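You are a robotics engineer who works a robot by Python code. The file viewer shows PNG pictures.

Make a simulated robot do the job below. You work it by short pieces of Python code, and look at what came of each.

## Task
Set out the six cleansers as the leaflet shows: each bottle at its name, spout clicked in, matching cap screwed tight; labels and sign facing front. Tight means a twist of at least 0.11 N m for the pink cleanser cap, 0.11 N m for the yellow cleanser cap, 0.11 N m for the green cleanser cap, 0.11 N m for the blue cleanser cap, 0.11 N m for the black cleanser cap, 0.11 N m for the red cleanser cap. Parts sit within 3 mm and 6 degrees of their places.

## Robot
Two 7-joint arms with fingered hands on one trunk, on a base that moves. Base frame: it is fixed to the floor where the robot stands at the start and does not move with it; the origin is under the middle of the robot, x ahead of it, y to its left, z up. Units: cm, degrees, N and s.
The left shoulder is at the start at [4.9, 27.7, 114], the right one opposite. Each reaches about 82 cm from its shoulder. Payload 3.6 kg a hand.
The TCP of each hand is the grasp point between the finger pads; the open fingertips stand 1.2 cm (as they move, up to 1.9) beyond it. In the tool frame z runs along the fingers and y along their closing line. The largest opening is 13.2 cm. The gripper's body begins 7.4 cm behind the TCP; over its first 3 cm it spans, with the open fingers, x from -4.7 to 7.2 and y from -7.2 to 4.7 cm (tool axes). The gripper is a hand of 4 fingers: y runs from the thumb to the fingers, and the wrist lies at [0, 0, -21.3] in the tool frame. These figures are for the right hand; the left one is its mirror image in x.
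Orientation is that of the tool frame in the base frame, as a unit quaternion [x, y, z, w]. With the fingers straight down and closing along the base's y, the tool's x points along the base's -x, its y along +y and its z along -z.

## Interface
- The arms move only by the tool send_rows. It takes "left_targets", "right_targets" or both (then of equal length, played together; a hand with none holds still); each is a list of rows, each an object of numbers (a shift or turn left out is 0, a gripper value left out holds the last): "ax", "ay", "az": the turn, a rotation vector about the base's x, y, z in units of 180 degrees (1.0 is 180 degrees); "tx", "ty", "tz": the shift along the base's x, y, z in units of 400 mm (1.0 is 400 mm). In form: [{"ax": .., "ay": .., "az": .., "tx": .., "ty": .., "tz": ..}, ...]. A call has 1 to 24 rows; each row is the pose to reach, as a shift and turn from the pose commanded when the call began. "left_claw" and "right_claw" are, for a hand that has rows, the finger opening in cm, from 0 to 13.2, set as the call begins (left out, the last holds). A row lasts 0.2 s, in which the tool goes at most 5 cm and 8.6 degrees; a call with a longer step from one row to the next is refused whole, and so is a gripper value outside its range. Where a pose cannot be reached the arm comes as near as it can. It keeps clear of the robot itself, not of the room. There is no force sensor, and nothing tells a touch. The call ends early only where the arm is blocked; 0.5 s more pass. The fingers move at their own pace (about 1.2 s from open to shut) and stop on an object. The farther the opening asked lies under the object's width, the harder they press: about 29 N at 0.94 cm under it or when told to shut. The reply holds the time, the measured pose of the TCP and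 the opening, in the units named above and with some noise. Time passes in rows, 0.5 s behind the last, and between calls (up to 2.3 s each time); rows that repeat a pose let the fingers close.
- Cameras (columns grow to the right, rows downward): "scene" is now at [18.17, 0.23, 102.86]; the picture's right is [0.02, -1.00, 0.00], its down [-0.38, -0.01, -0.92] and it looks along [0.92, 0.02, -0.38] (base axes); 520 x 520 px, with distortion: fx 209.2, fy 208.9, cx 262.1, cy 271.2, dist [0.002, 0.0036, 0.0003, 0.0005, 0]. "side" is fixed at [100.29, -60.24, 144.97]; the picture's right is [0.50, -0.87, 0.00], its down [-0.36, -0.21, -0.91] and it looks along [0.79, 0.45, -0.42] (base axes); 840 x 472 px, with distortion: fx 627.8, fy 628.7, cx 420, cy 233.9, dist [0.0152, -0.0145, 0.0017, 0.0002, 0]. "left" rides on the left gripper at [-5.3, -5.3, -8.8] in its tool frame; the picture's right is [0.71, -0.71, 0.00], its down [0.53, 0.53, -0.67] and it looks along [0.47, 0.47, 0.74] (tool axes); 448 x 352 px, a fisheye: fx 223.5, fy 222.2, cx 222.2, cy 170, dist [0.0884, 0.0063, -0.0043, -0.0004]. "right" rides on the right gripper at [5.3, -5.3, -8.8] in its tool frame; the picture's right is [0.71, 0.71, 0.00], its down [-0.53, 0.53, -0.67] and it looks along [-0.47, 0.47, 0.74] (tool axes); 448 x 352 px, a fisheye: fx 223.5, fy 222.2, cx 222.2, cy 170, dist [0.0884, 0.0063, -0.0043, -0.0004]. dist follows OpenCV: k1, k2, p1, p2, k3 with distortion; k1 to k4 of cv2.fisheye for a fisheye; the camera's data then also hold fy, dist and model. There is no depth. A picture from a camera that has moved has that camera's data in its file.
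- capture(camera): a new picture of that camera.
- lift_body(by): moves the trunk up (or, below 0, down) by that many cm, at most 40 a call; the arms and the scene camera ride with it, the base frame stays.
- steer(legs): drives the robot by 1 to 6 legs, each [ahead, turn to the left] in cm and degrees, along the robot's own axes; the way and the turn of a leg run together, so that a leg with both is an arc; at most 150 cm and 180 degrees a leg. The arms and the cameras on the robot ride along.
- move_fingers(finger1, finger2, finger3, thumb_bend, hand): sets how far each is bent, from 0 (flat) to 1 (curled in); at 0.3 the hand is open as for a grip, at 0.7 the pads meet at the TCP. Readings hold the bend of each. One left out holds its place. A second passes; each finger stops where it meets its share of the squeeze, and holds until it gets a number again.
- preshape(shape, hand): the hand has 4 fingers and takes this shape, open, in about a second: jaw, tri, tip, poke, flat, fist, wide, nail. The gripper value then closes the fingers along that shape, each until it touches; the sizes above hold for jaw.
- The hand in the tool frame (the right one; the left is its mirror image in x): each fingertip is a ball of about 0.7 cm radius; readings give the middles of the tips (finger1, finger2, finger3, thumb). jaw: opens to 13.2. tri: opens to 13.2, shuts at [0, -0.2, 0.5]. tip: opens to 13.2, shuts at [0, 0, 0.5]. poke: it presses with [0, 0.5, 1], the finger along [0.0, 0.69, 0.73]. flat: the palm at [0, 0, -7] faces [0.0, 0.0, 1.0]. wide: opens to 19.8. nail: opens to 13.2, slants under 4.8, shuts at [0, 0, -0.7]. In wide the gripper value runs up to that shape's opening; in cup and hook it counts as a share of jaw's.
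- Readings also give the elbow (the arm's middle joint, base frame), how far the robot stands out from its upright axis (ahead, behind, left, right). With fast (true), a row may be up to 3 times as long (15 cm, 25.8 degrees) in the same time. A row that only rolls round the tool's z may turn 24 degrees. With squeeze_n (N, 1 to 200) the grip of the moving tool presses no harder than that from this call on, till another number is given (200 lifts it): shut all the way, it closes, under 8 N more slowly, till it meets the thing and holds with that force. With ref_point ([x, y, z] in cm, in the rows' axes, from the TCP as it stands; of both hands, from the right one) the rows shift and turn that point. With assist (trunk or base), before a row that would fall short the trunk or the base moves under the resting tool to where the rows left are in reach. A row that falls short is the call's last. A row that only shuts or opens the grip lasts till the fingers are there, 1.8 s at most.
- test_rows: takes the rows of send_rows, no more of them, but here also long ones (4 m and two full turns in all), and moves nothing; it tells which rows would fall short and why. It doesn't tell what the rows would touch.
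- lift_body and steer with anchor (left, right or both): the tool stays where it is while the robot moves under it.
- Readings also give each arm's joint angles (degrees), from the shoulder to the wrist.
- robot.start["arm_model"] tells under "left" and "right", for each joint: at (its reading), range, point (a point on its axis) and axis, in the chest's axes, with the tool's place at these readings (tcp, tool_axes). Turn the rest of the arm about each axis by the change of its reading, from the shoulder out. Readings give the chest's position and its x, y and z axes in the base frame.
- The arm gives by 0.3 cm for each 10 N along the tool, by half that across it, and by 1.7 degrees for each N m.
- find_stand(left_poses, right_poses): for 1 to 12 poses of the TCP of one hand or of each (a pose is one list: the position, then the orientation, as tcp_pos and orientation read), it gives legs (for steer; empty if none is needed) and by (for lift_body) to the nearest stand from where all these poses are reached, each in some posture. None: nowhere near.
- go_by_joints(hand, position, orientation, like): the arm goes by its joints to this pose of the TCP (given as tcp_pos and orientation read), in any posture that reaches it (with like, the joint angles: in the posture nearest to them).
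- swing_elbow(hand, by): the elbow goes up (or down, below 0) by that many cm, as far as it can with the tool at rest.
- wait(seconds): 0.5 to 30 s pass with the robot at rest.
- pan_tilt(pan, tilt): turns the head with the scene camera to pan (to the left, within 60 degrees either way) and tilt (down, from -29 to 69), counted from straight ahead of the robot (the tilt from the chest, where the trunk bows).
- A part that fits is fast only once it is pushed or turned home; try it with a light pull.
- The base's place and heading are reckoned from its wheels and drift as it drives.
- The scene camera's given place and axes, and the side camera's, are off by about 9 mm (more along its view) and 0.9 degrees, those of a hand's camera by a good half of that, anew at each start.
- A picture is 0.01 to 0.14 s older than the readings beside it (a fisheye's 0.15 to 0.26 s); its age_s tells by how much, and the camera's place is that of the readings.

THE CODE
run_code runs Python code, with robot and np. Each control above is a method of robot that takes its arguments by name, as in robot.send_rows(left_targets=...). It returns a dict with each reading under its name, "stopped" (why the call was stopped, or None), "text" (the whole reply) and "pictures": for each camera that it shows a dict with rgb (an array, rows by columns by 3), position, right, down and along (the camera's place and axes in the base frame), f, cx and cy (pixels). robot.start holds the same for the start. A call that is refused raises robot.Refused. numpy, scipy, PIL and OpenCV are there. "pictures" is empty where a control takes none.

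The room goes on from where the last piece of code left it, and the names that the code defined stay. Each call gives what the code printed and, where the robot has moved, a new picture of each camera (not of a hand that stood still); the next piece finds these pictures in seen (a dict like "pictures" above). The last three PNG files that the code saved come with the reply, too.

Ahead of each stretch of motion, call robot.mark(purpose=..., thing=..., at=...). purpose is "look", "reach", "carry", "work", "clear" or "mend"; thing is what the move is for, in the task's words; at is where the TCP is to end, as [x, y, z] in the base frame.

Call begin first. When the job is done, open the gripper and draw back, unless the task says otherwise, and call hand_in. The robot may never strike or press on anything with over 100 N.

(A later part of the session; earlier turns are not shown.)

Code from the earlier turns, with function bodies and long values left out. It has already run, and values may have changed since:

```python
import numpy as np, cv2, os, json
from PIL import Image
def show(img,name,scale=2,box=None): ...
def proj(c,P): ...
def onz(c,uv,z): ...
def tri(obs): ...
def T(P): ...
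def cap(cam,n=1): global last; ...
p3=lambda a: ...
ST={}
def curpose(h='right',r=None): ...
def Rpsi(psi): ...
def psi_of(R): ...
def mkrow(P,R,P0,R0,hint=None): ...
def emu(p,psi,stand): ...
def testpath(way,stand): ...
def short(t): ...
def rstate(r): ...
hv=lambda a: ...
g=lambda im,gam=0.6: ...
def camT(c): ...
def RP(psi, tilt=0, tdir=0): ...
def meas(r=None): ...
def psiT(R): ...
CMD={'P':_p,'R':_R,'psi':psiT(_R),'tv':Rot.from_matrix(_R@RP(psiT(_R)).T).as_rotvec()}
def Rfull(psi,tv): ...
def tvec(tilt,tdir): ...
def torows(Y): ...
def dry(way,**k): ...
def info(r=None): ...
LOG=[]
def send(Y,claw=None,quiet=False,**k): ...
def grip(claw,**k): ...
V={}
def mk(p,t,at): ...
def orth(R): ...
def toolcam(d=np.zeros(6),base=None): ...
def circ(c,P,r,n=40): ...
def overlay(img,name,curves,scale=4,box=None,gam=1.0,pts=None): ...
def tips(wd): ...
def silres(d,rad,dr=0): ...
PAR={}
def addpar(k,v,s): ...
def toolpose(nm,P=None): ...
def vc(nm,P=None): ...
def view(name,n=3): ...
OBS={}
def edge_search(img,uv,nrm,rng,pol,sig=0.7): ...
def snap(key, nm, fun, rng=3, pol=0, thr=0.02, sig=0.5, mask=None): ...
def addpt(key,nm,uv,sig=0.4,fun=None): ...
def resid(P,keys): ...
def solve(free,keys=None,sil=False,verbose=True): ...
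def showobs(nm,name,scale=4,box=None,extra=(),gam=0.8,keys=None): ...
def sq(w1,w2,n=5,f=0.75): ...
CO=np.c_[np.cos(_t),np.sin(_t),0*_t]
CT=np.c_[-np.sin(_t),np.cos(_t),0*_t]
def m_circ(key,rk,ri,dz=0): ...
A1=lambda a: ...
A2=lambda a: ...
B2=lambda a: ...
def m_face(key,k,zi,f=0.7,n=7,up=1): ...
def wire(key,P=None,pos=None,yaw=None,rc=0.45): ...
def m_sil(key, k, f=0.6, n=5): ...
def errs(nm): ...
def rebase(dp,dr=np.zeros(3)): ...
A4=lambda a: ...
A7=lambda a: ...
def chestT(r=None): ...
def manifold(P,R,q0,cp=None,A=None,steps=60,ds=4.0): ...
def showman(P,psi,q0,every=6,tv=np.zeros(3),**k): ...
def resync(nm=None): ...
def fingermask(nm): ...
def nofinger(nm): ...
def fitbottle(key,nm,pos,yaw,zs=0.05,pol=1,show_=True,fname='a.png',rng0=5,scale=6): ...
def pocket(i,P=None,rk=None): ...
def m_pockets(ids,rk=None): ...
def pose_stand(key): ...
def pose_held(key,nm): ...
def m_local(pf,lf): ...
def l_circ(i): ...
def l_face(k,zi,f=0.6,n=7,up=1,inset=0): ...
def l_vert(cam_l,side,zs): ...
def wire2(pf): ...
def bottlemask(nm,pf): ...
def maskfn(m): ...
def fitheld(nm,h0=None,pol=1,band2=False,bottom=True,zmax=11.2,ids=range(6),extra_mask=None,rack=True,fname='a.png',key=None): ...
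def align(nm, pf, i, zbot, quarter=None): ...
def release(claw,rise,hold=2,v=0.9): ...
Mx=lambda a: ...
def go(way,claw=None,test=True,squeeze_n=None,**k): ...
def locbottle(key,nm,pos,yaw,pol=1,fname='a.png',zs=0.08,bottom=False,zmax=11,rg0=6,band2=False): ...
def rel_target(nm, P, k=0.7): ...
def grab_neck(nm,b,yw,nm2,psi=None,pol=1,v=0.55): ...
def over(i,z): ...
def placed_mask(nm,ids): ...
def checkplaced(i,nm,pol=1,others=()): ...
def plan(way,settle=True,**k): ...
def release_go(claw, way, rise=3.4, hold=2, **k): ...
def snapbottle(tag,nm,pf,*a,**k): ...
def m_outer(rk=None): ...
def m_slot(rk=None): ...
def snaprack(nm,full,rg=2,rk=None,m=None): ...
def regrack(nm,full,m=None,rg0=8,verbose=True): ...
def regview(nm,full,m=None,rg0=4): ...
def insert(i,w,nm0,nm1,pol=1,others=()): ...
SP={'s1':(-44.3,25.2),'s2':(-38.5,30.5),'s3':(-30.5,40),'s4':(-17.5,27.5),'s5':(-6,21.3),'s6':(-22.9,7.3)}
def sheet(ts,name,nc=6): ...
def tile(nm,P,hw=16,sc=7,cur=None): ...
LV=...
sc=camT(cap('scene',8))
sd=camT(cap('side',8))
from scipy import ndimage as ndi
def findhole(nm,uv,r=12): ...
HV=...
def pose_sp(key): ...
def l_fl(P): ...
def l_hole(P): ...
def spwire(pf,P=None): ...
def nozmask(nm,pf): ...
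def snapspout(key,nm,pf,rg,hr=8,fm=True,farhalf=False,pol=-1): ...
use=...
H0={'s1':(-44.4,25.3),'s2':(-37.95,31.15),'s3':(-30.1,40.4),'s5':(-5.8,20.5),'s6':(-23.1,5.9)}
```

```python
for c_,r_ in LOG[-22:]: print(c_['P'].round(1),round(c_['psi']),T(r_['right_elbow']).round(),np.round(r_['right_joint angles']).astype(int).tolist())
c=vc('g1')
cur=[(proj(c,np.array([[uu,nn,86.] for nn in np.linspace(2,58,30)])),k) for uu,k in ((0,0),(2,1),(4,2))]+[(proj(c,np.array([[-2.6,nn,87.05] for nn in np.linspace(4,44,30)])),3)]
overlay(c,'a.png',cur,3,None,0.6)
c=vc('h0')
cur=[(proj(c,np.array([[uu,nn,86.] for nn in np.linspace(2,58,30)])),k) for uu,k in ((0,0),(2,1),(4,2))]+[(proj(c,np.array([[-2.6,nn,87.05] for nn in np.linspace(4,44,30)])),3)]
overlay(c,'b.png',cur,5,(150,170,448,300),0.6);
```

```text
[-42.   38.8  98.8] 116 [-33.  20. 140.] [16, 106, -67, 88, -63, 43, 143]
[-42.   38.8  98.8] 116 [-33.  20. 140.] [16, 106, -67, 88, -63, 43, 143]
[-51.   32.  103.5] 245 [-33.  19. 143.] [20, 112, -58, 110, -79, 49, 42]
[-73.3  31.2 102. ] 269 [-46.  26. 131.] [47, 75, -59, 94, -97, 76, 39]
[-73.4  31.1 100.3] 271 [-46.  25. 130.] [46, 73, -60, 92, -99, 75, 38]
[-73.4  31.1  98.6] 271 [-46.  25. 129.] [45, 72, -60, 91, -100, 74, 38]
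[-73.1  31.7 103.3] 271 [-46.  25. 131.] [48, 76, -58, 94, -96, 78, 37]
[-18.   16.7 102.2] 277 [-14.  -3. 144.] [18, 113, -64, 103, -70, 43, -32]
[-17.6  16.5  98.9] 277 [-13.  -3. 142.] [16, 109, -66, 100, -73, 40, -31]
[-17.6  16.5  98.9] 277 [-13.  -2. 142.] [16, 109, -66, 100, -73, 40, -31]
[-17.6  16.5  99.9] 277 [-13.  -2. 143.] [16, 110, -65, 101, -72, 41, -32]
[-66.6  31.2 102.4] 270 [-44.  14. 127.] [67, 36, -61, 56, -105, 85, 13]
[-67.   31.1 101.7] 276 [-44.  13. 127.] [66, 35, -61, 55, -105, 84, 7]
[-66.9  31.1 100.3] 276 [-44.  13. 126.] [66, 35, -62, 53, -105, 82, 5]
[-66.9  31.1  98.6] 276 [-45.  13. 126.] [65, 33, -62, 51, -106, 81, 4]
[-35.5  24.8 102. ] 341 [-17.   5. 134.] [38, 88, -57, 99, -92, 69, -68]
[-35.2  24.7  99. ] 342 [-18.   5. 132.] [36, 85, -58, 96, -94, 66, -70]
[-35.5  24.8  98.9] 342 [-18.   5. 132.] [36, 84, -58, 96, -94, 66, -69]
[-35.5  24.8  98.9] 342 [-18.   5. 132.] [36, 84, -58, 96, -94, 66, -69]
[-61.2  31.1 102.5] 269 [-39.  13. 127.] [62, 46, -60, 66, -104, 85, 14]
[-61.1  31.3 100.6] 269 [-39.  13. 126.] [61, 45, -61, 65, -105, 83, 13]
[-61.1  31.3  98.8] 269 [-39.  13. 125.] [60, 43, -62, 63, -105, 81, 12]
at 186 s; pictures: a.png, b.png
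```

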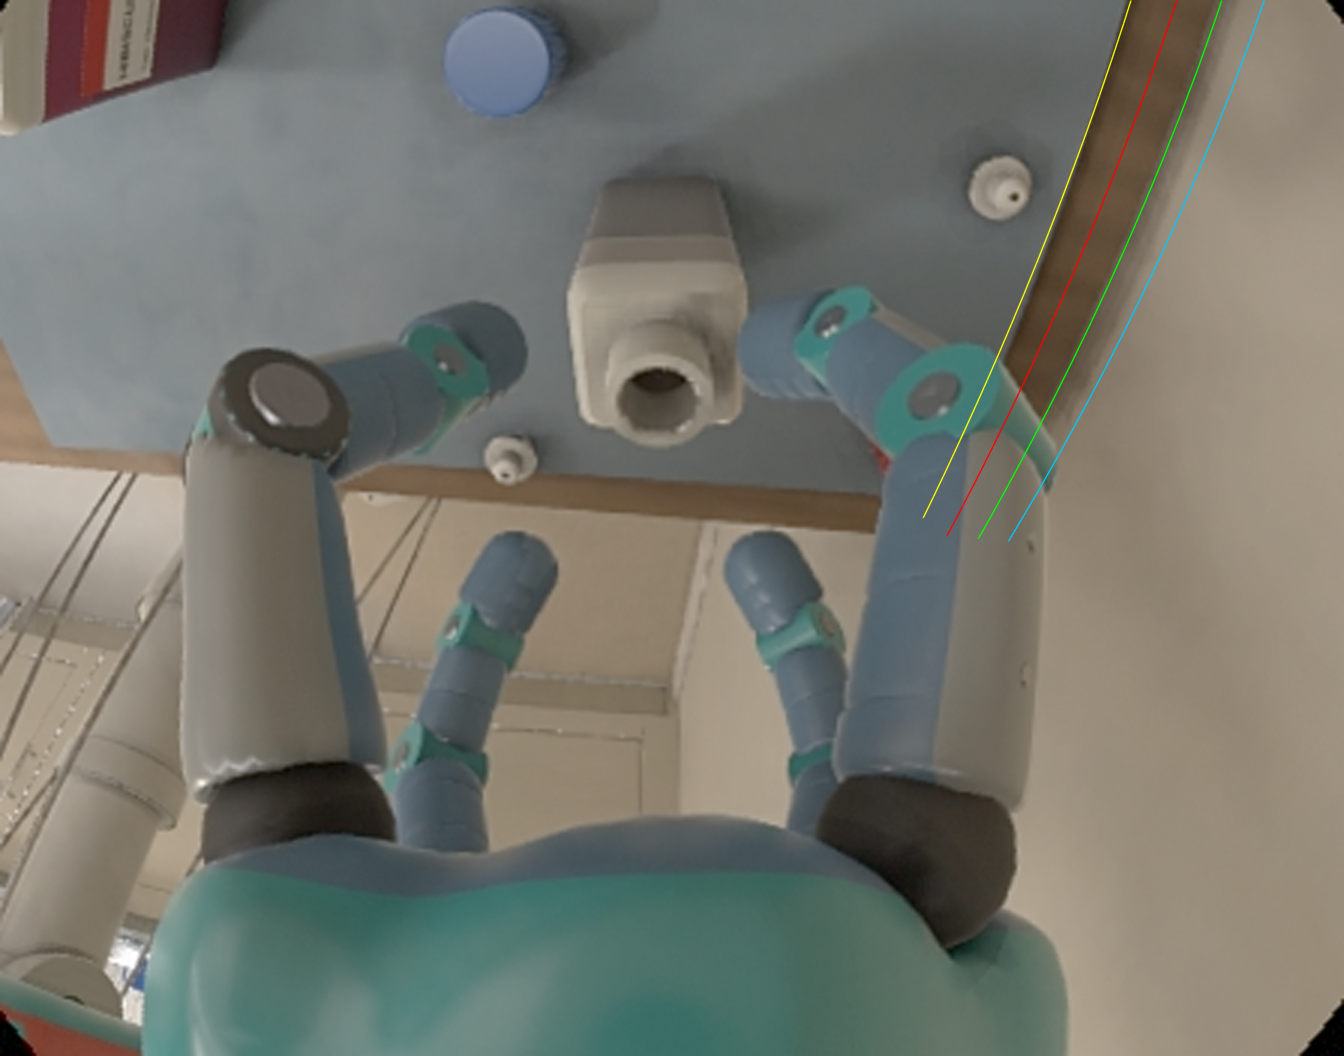

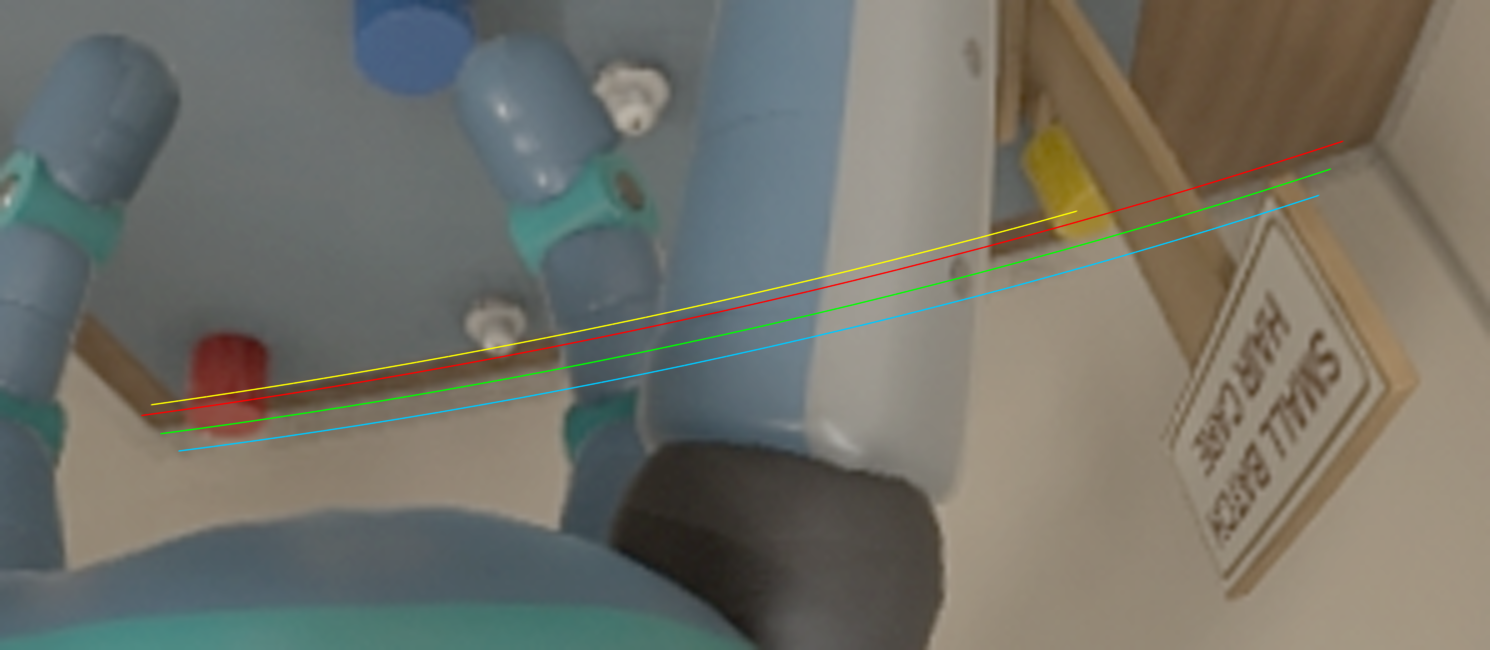

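```python
seen_=set()
for c_,r_ in LOG:
    k=str(r_.get('right_fingertips'))
    if k not in seen_: seen_.add(k); print(r_['t'],r_['right_width'],k,[v for a,v in r_.items() if 'bend' in a and 'right' in a or a=='right_fingers'])
print(ST.keys())
way=[(-61,31.3,102,269.4),(-52,28.5,102.5,270),(-33,13,97,270),(-23.1,6.0,92,270)]
print(dry(way))
showman((-23.1,6.0,89.3),270,[16,109,-66,100,-73,40,-31],every=10)
print()
showman((-5.8,20.5,89.3),270,[30,70,-66,80,-93,60,-31],every=10)
```

```text
45.3 8.78 [[5.19, 0.08, 0.45], [0.03, 5.2, 0.47], [-5.2, 0.04, 0.56], [-0.01, -5.14, 0.5]] [[0.43, 0.43, 0.43, 0.44]]
47.2 5.44 [[3.33, 0.01, 0.52], [0.05, 3.46, 0.45], [-3.44, -0.02, 0.54], [0.0, -3.41, 0.46]] [[0.54, 0.54, 0.54, 0.53]]
48.6 4.22 [[2.7, -0.04, 0.5], [0.04, 2.75, 0.42], [-2.66, -0.02, 0.47], [-0.03, -2.76, 0.52]] [[0.58, 0.58, 0.58, 0.57]]
57.4 5.65 [[3.5, -0.06, 0.54], [-0.01, 3.47, 0.49], [-3.49, -0.01, 0.54], [-0.01, -3.49, 0.51]] [[0.53, 0.53, 0.53, 0.53]]
60.8 3.15 [[2.56, -0.03, 0.44], [-0.04, 1.79, 0.44], [-2.44, 0.0, 0.5], [-0.03, -2.23, 0.49]] [[0.58, 0.63, 0.59, 0.61]]
61.9 2.8 [[1.56, -0.05, 0.2], [-0.08, 1.21, 0.31], [-1.5, -0.01, 0.18], [0.06, -1.82, 0.39]] [[0.66, 0.68, 0.67, 0.62]]
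75.6 2.89 [[1.56, -0.05, 0.2], [-0.01, 1.08, 0.27], [-1.42, 0.06, 0.07], [0.0, -1.89, 0.34]] [[0.66, 0.69, 0.68, 0.61]]
79.9 2.85 [[1.56, -0.05, 0.2], [-0.03, 1.19, 0.37], [-1.45, -0.02, 0.23], [0.0, -1.89, 0.34]] [[0.66, 0.68, 0.67, 0.61]]
82.4 5.64 [[3.33, 0.03, 0.48], [0.02, 3.37, 0.49], [-3.42, -0.02, 0.48], [-0.03, -3.43, 0.5]] [[0.53, 0.53, 0.53, 0.52]]
90.8 1.8 [[1.5, 0.02, 0.49], [-0.04, 1.49, 0.42], [-1.51, 0.02, 0.5], [0.0, -1.46, 0.54]] [[0.65, 0.65, 0.65, 0.64]]
96.8 1.9 [[1.5, 0.02, 0.49], [-0.04, 1.49, 0.42], [-1.51, 0.02, 0.5], [-0.06, -1.52, 0.44]] [[0.65, 0.65, 0.65, 0.64]]
98.7 1.89 [[1.5, 0.02, 0.49], [-0.04, 1.49, 0.42], [-1.51, 0.02, 0.5], [0.07, -1.4, 0.55]] [[0.65, 0.65, 0.65, 0.64]]
102.8 5.59 [[3.51, 0.06, 0.5], [0.02, 3.53, 0.55], [-3.43, 0.0, 0.52], [0.05, -3.47, 0.54]] [[0.53, 0.53, 0.53, 0.53]]
112.2 2.03 [[1.66, -0.04, 0.52], [0.05, 1.55, 0.5], [-1.45, 0.02, 0.52], [0.04, -1.6, 0.44]] [[0.65, 0.66, 0.65, 0.63]]
117.7 2.08 [[1.43, -0.01, 0.54], [-0.02, 1.39, 0.5], [-1.45, 0.02, 0.52], [0.04, -1.6, 0.44]] [[0.65, 0.66, 0.65, 0.63]]
119.8 2.1 [[1.43, -0.01, 0.54], [-0.02, 1.39, 0.5], [-1.54, -0.01, 0.41], [0.04, -1.6, 0.44]] [[0.65, 0.66, 0.66, 0.63]]
123.6 2.12 [[1.46, 0.02, 0.47], [-0.02, 1.39, 0.5], [-1.54, -0.01, 0.41], [0.04, -1.6, 0.44]] [[0.65, 0.66, 0.66, 0.63]]
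130.0 5.66 [[3.41, 0.01, 0.5], [-0.05, 3.49, 0.47], [-3.55, -0.01, 0.44], [0.0, -3.46, 0.44]] [[0.53, 0.53, 0.53, 0.53]]
134.8 2.04 [[1.85, 0.07, 0.55], [-0.03, 1.57, 0.55], [-1.47, 0.04, 0.56], [0.04, -1.75, 0.5]] [[0.63, 0.64, 0.65, 0.63]]
139.3 2.01 [[1.63, 0.01, 0.5], [-0.06, 1.46, 0.49], [-1.36, 0.05, 0.43], [0.03, -1.61, 0.51]] [[0.64, 0.66, 0.66, 0.64]]
144.5 2.07 [[1.63, 0.01, 0.5], [0.05, 1.48, 0.37], [-1.36, 0.05, 0.43], [0.0, -1.65, 0.39]] [[0.65, 0.66, 0.66, 0.63]]
149.1 5.54 [[3.37, -0.03, 0.52], [0.01, 3.49, 0.51], [-3.48, -0.08, 0.49], [0.0, -3.37, 0.52]] [[0.53, 0.53, 0.53, 0.53]]
157.8 2.07 [[1.71, 0.02, 0.67], [-0.06, 1.45, 0.59], [-1.95, 0.0, 0.61], [-0.07, -1.98, 0.58]] [[0.64, 0.65, 0.62, 0.62]]
158.9 2.14 [[1.45, -0.02, 0.44], [0.0, 1.12, 0.42], [-1.56, 0.02, 0.44], [0.05, -1.9, 0.51]] [[0.66, 0.68, 0.65, 0.62]]
163.6 2.21 [[1.45, -0.02, 0.44], [-0.03, 1.29, 0.44], [-1.56, 0.02, 0.44], [-0.03, -1.92, 0.3]] [[0.66, 0.68, 0.65, 0.62]]
168.5 2.24 [[1.45, -0.02, 0.44], [0.04, 1.21, 0.44], [-1.56, 0.02, 0.44], [0.01, -1.77, 0.41]] [[0.66, 0.67, 0.65, 0.62]]
173.2 5.66 [[3.38, 0.0, 0.53], [0.07, 3.39, 0.48], [-3.45, 0.01, 0.47], [-0.04, -3.49, 0.53]] [[0.53, 0.53, 0.53, 0.53]]
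177.8 1.7 [[1.6, 0.07, 0.5], [-0.01, 1.54, 0.54], [-1.63, 0.09, 0.51], [0.01, -1.6, 0.48]] [[0.65, 0.65, 0.65, 0.65]]
181.9 1.63 [[1.52, -0.01, 0.64], [-0.01, 1.54, 0.54], [-1.43, -0.01, 0.53], [0.07, -1.53, 0.5]] [[0.65, 0.65, 0.65, 0.65]]
dict_keys(['stopped', 'text', 't', 'left_tcp_pos', 'left_orientation', 'left_width', 'left_shape', 'left_bend', 'left_fingertips', 'left_joint angles', 'left_elbow', 'right_tcp_pos', 'right_orientation', 'right_width', 'right_shape', 'right_bend', 'right_fingertips', 'right_joint angles', 'right_elbow', "right joints allow a turn about the tool's z of", 'trunk travel left (down, up)', 'robot x, y, heading', 'stands out', 'chest position', 'chest axes', 'head pan, tilt', 'pictures'])
every row is in reach
   [  -9.    3.   51.  115. -170.  111.  -67.] elbow [-34. -20. 103.] margin -6 
   [ -23.   18.   34.  114. -151.  104.  -45.] elbow [-25. -23. 106.] margin 11 
   [ -32.   39.   19.  114. -135.   89.  -26.] elbow [-15. -22. 113.] margin 26 
   [ -37.   62.    4.  113. -123.   69.   -9.] elbow [-10. -17. 122.] margin 29 
   [ -34.   84.  -16.  113. -116.   48.    5.] elbow [ -9.  -9. 131.] margin 31 
   [ -15.   96.  -44.  115. -116.   35.   14.] elbow [-11.  -4. 135.] margin 29 
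   [   8.   99.  -71.  115. -118.   30.   19.] elbow [-12.  -2. 136.] margin 29 
   [  33.  100. -101.  116. -121.   25.   25.] elbow [-14.  -0. 137.] margin 28 
   [  58.   97. -130.  115. -127.   20.   34.] elbow [-15.   2. 138.] margin 17 
   [  75.   91. -152.  114. -143.   14.   54.] elbow [-18.   5. 139.] margin -5 

   [  52.   82. -138.   54.   -1.   37.  -87.] elbow [-19.   6. 132.] margin 9 
   [  39.   86. -112.   55.  -25.   38.  -74.] elbow [-17.   4. 132.] margin 35 
   [ 23.  87. -83.  55. -45.  42. -65.] elbow [-15.   1. 130.] margin 53 
   [  8.  85. -57.  55. -61.  48. -59.] elbow [-14.  -1. 129.] margin 53 
   [ -4.  78. -27.  54. -82.  58. -55.] elbow [-13.  -3. 126.] margin 52 
   [  -8.   66.    0.   54. -105.   70.  -56.] elbow [-13.  -5. 121.] margin 45 
   [  -5.   54.   25.   54. -130.   83.  -62.] elbow [-16.  -6. 116.] margin 32 
   [   4.   43.   48.   54. -156.   91.  -73.] elbow [-21.  -4. 113.] margin 8
at 186 s; pictures: scene, side
```

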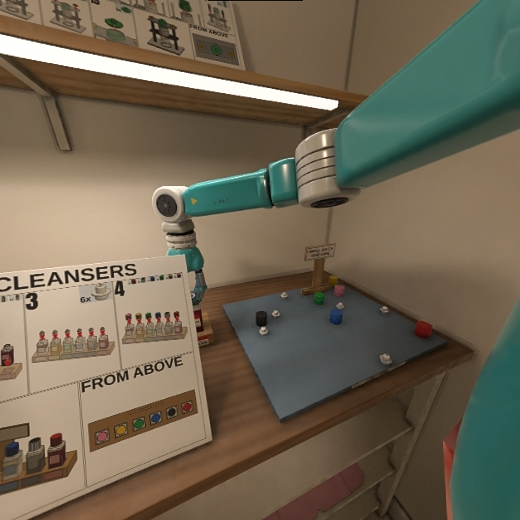

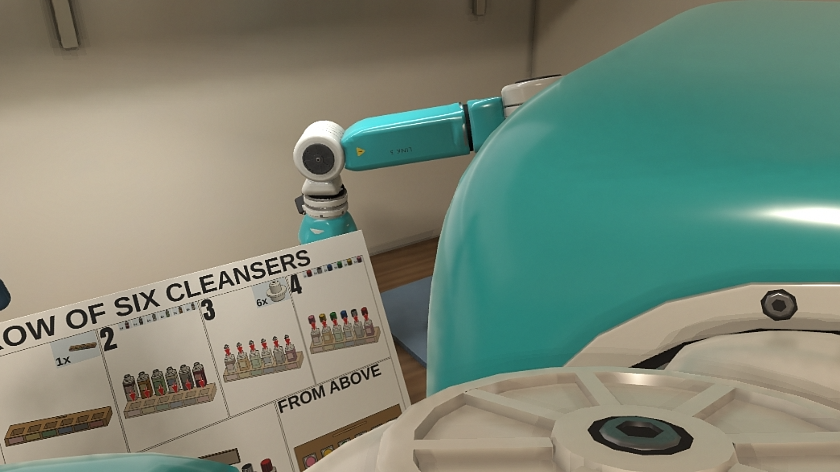

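```python
mk('reach','spout',(-23.1,6.0,89.25))
release_go(4.2,[(-53,29.5,102.8,270),(-36,16,98.5,270),(-24.5,7.0,94,270),(-23.1,6.0,92.2,270)],v=3.4,rise=3.0)
view('i0')
def locspout(key,nm,pos,zs=0.05,rg0=5,hr=12,fname='a.png'):
    c=vc(nm); uv,_=findhole(nm,proj(c,np.array(pos)+[0,0,PAR['spd'][1]]),hr); p=onz(c,uv,pos[2]+PAR['spd'][1])
    addpar(key,[p[0],p[1],pos[2]],[1,1,zs]); pf=pose_sp(key)
    for rg in (rg0,2.5,1.5):
        snapspout(key,nm,pf,rg,hr=10,farhalf=True); ks=[(nm,key+'.h'),(nm,key+'.f')]; solve([key],ks,verbose=False)
    print(key,PAR[key],[(k[1],len(r),round(float(np.sqrt(np.mean(r**2)))*OBS[k][4],1)) for k,r in zip(ks,resid(PAR,ks))])
    if fname: Image.fromarray(tile(nm,PAR[key],hw=50,sc=8,cur=spwire(pf))).save(fname)
    return PAR[key].copy()
s=locspout('s6','i0',[-23.1,6.0,88.0],hr=20)
```

```text
rows 22
t 191.4 tcp [-23.09   6.14  92.15] psi 270.0 err [ 0.01  0.14 -0.05] [ 0.1 -0.2 -0. ] w 4.21 elbow [-12.  -3. 139.] q [4, 104, -66, 120, -114, 30, 17] 
s6 [-23.23   6.18  88.04] [('s6.h', 2, 0.0), ('s6.f', 13, 0.5)]
at 191 s; pictures: scene, right, side, a.png
```

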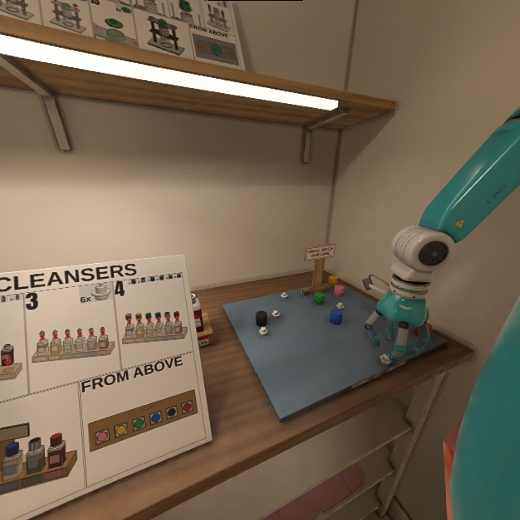

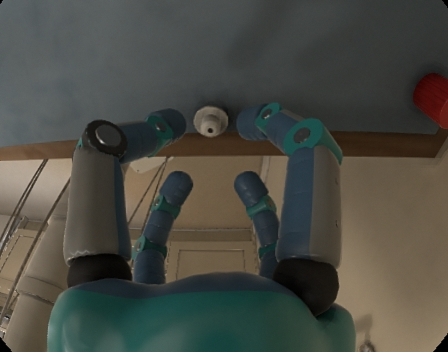

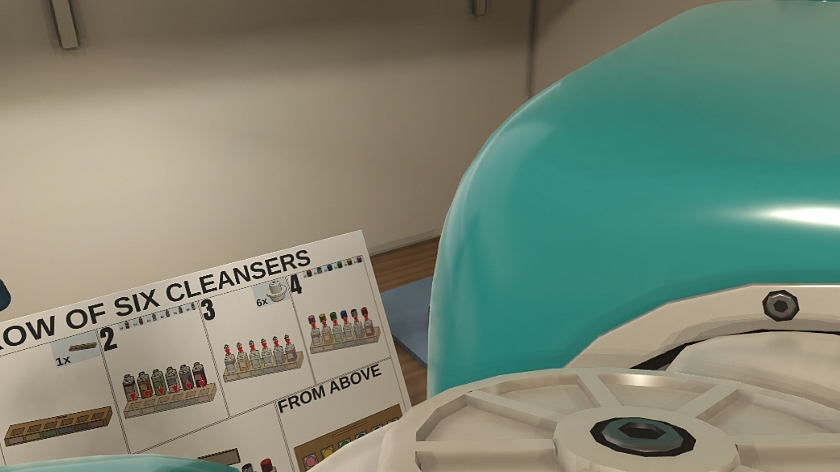

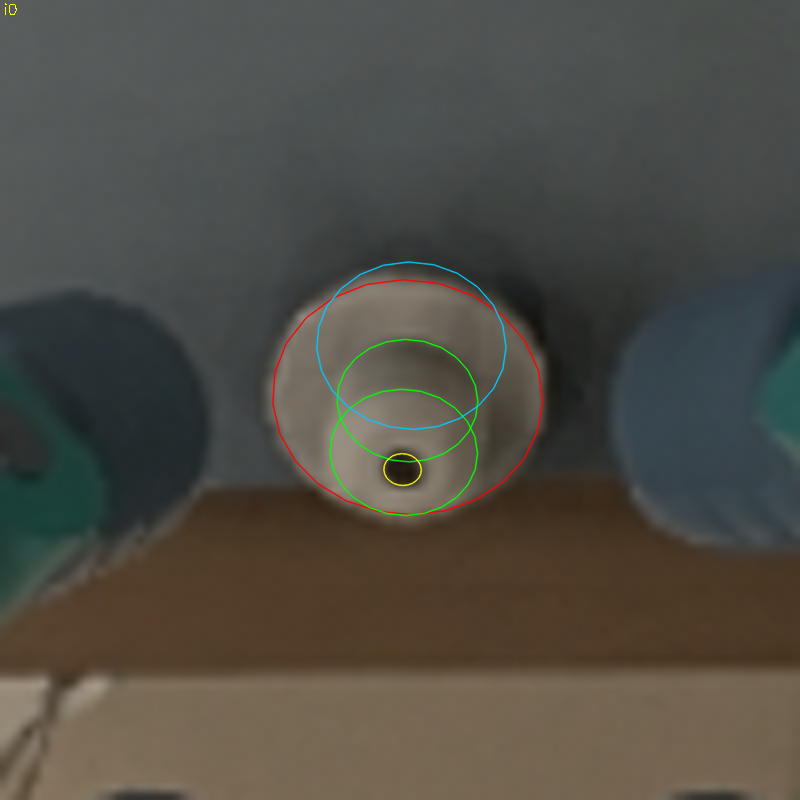

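```python
t=rel_target('i0',[s[0],s[1],89.35]); go([(t[0],t[1],t[2]+1.5,270),(t[0],t[1],t[2],270)],v=0.6,w=2)
view('i1'); s2=locspout('s6b','i1',s,hr=16); print(s2-toolpose('i1')[0])
ob=[(vc(nm),findhole(nm,proj(vc(nm),s+[0,0,1.12]),12)[0]) for nm in ['i0','i1','g1','g2','h0']]; print(tri(ob),tri(ob[:2]))
sc=camT(cap('scene',8)); show(g(sc['rgb'],0.8),'b.png',12,(350,325,430,385))
```

```text
rows 8
t 193.2 tcp [-23.16   6.17  89.19] psi 270.0 err [ 0.11  0.   -0.12] [ 0.1 -0.2 -0. ] w 4.21 elbow [-12.  -2. 136.] q [4, 99, -66, 115, -117, 31, 19] 
s6b [-23.38   6.25  88.04] [('s6b.h', 2, 0.2), ('s6b.f', 10, 0.2)]
[-0.16  0.18 -1.22]
(array([-23.22,   6.06,  89.24]), [2.2, 4.9, 2.0, 0.9, 2.9]) (array([-23.33,   5.96,  88.78]), [1.2, 1.4])
at 193 s; pictures: scene, right, side, a.png, b.png
```

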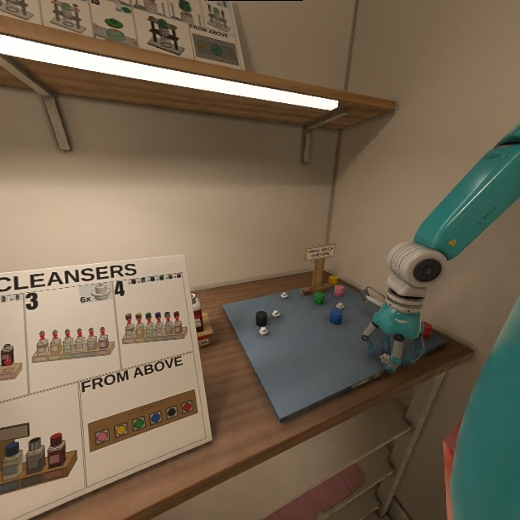

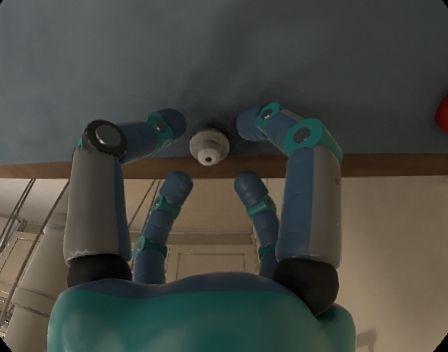

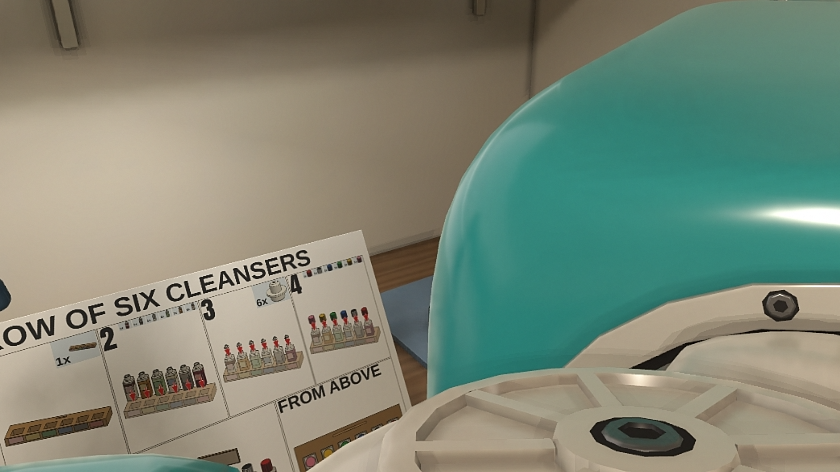

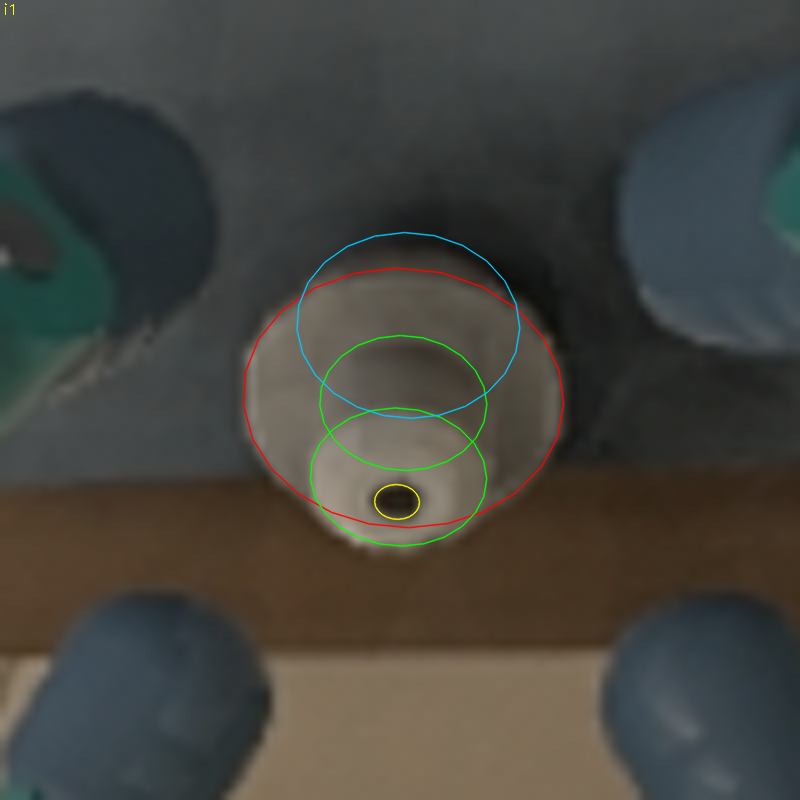

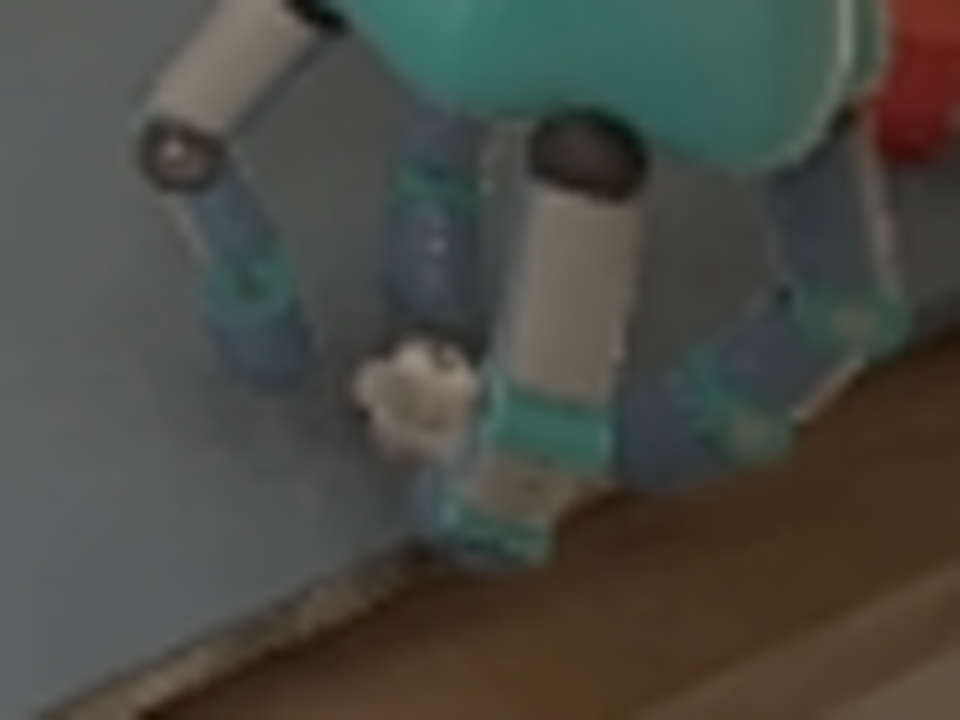

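```python
P=CMD['P']; send(np.array([np.r_[P+[-0.15,0.14,0.03],270,0,0,0]]))
grip(0,squeeze_n=7); print(ST['right_fingertips'],ST['right_bend'])
view('i2'); show(g(V['i2']['rgb'],0.7),'a.png',8,(150,90,280,200))
```

```text
t 193.8 tcp [-23.4    6.32  89.25] psi 270.0 err [ 0.01  0.01 -0.09] [ 0.1 -0.1 -0. ] w 4.21 elbow [-12.  -2. 136.] q [4, 99, -66, 115, -117, 32, 19] 
t 195.7 tcp [-23.54   6.37  89.4 ] psi 270.0 err [-0.13  0.06  0.06] [ 0.1 -0.2 -0. ] w 1.02 elbow [-12.  -2. 136.] q [4, 99, -66, 115, -117, 32, 19] 
[[1.25, -0.02, 0.44], [-0.05, 1.5, 0.51], [-1.15, 0.06, 0.5], [0.04, -0.86, 0.4]] [0.66, 0.65, 0.67, 0.68]
at 196 s; pictures: scene, right, side, a.png
```

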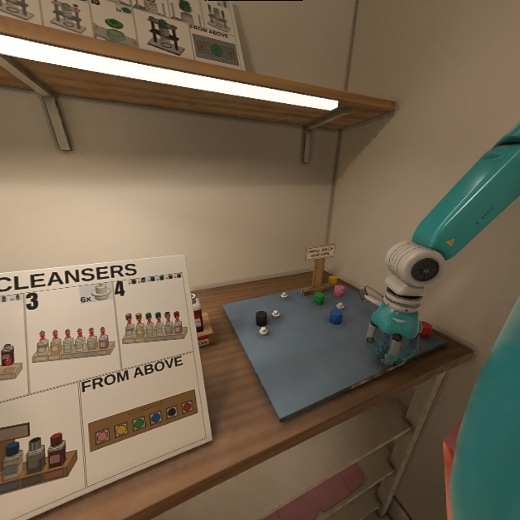

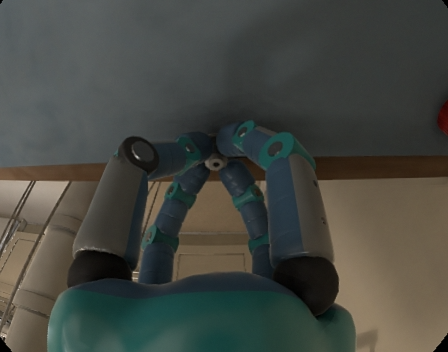

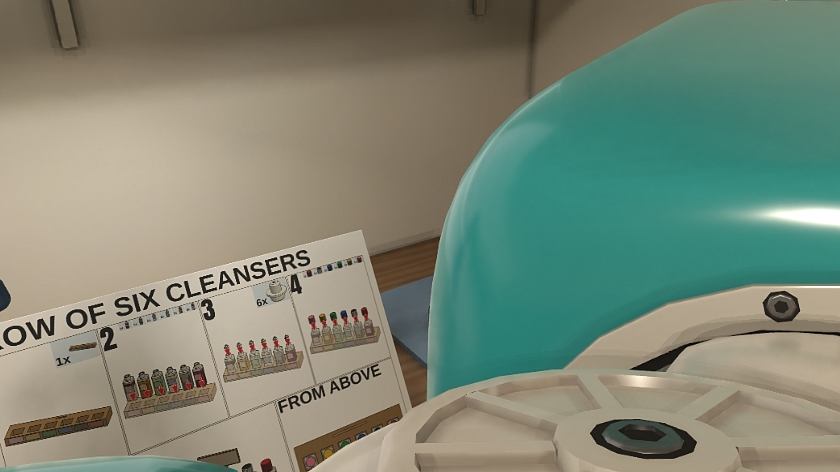

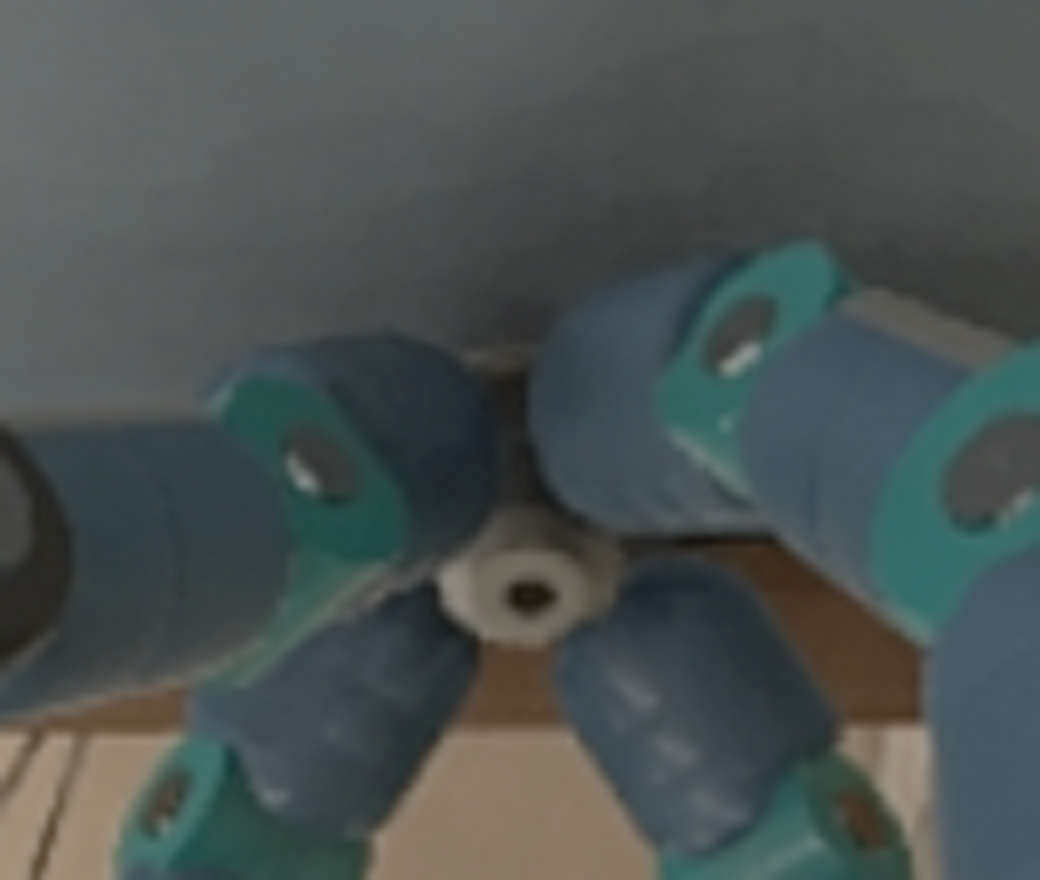

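```python
view('i2',8); c=vc('i2'); uv,_=findhole('i2',[215,164],8); print(uv,onz(c,uv,89.16),toolpose('i2')[0],toolpose('i1')[0])
pf=lambda P:(np.r_[onz(c,uv,89.16)[:2],88.04],np.eye(3))
overlay(c,'a.png',[(proj(c,q),k) for q,k in spwire(pf)],12,(175,115,255,190),0.55)
overlay(c,'c.png',[],12,(175,115,255,190),0.45)
sc=camT(cap('scene',8)); show(g(sc['rgb'],0.7),'b.png',12,(350,325,430,385))
# mat front edge shift between i1 and i2 as a check on the hand's motion
for nm in ('i1','i2'):
    im=V[nm]['rgb'].astype(float); s_=(im[:,5:55,0]-im[:,5:55,2]).mean(1); j=140+np.argmax(np.diff(s_)[140:175]); d=np.diff(s_)[j-2:j+3]; y=j+0.5+(d*np.arange(-2,3)).sum()/d.sum(); print(nm,y,onz(vc(nm),[30,y],87.1))
```

```text
[215.9 164. ] [-23.2    6.    89.16] [-23.46   6.19  89.3 ] [-23.23   6.08  89.25]
i1 163.40403543307087 [-37.96   4.45  87.1 ]
i2 165.7875368007851 [-38.42   4.31  87.1 ]
at 196 s; pictures: a.png, c.png, b.png
```

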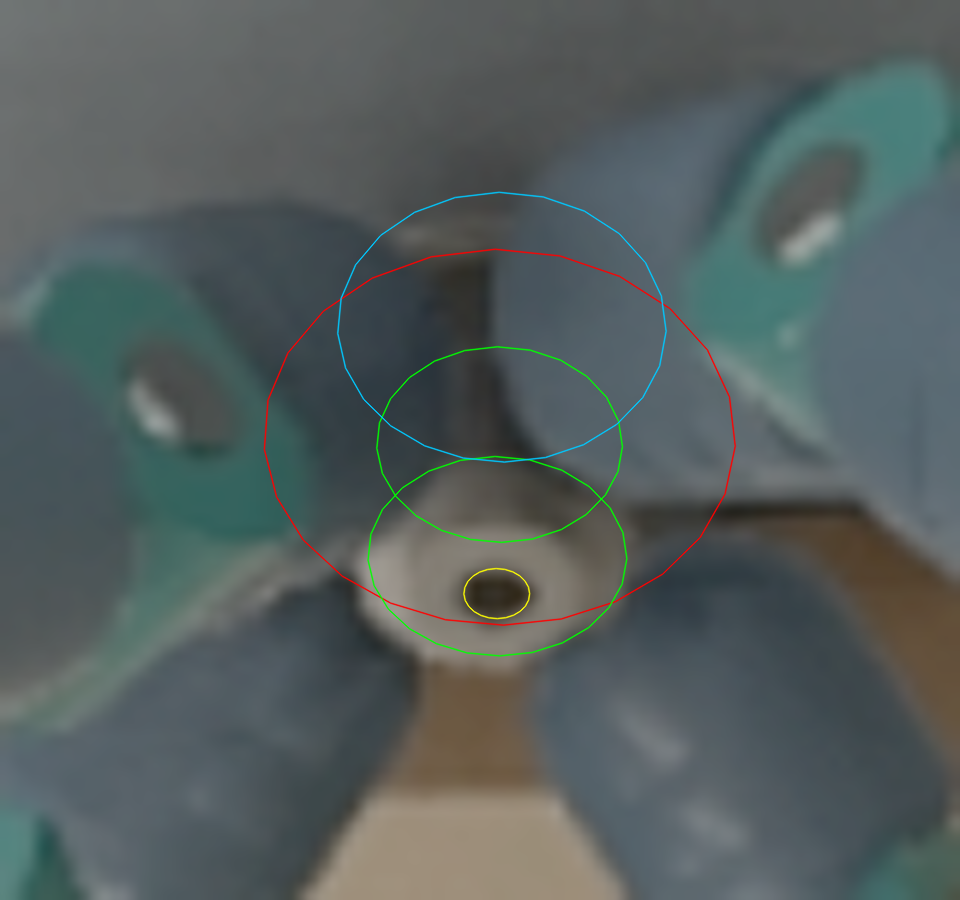

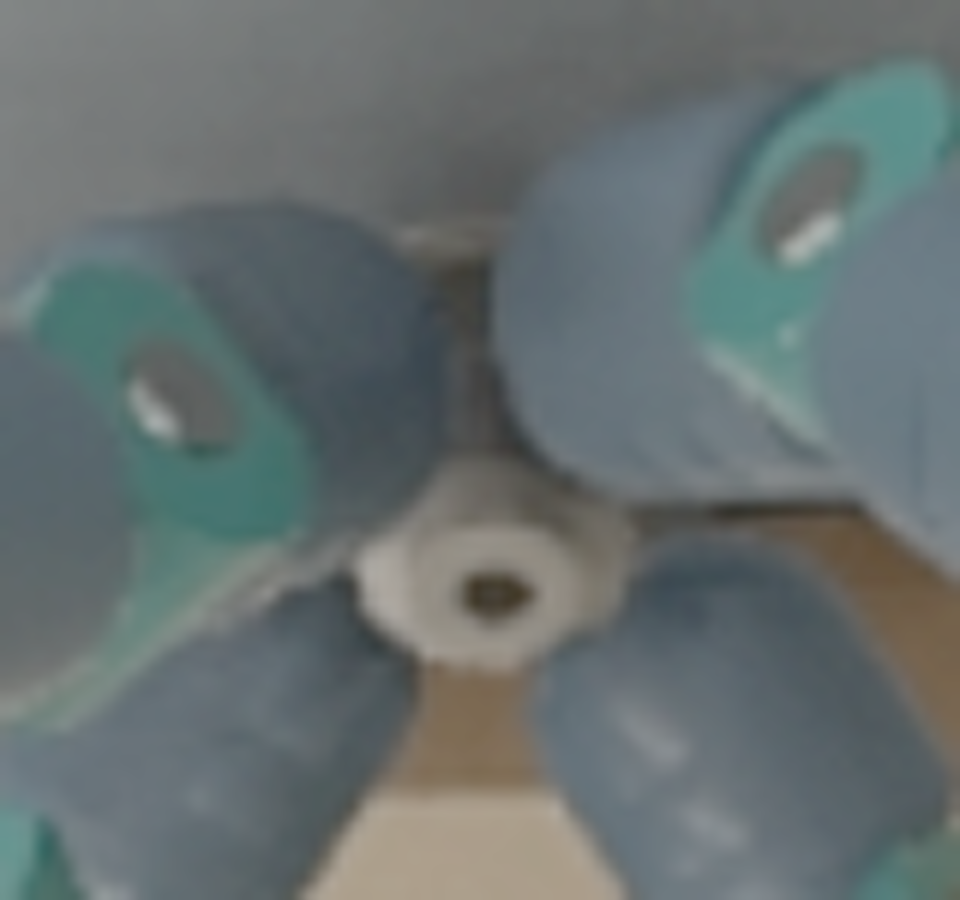

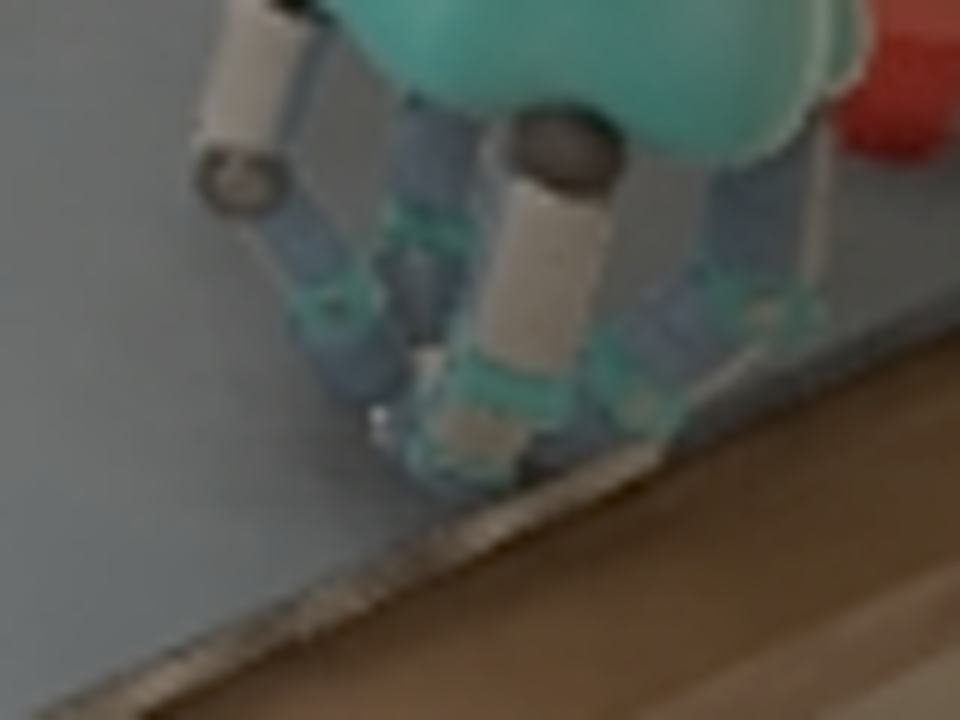

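```python
P=CMD['P']; p5=pocket(5)
mk('carry','spout',(p5[0],p5[1],100.1))
go([(P[0],P[1],P[2]+1.6,270),(P[0]-1.5,P[1]+1.2,94,270),(-37,17.5,101,270),(-53,29.5,104.2,270),(p5[0],p5[1]-0.2,103.6,270)],v=3.3,vs=0.6)
view('i3',6); print(ST['right_fingertips'])
show(g(V['i3']['rgb'],0.7),'a.png',7,(130,60,300,200))
sc=camT(cap('scene',8)); show(g(sc['rgb'],0.7),'b.png',10,(160,250,240,350))
```

```text
rows 21
t 200.8 tcp [-61.13  31.13 103.54] psi 270.0 err [ 0.07  0.03 -0.06] [ 0.1 -0.2 -0. ] w 0.98 elbow [-38.  14. 127.] q [63, 46, -59, 68, -104, 87, 14] 
[[1.41, 0.04, 0.6], [-0.03, 1.28, 0.45], [-1.1, 0.03, 0.52], [-0.01, -0.78, 0.5]]
at 201 s; pictures: scene, right, side, a.png, b.png
```

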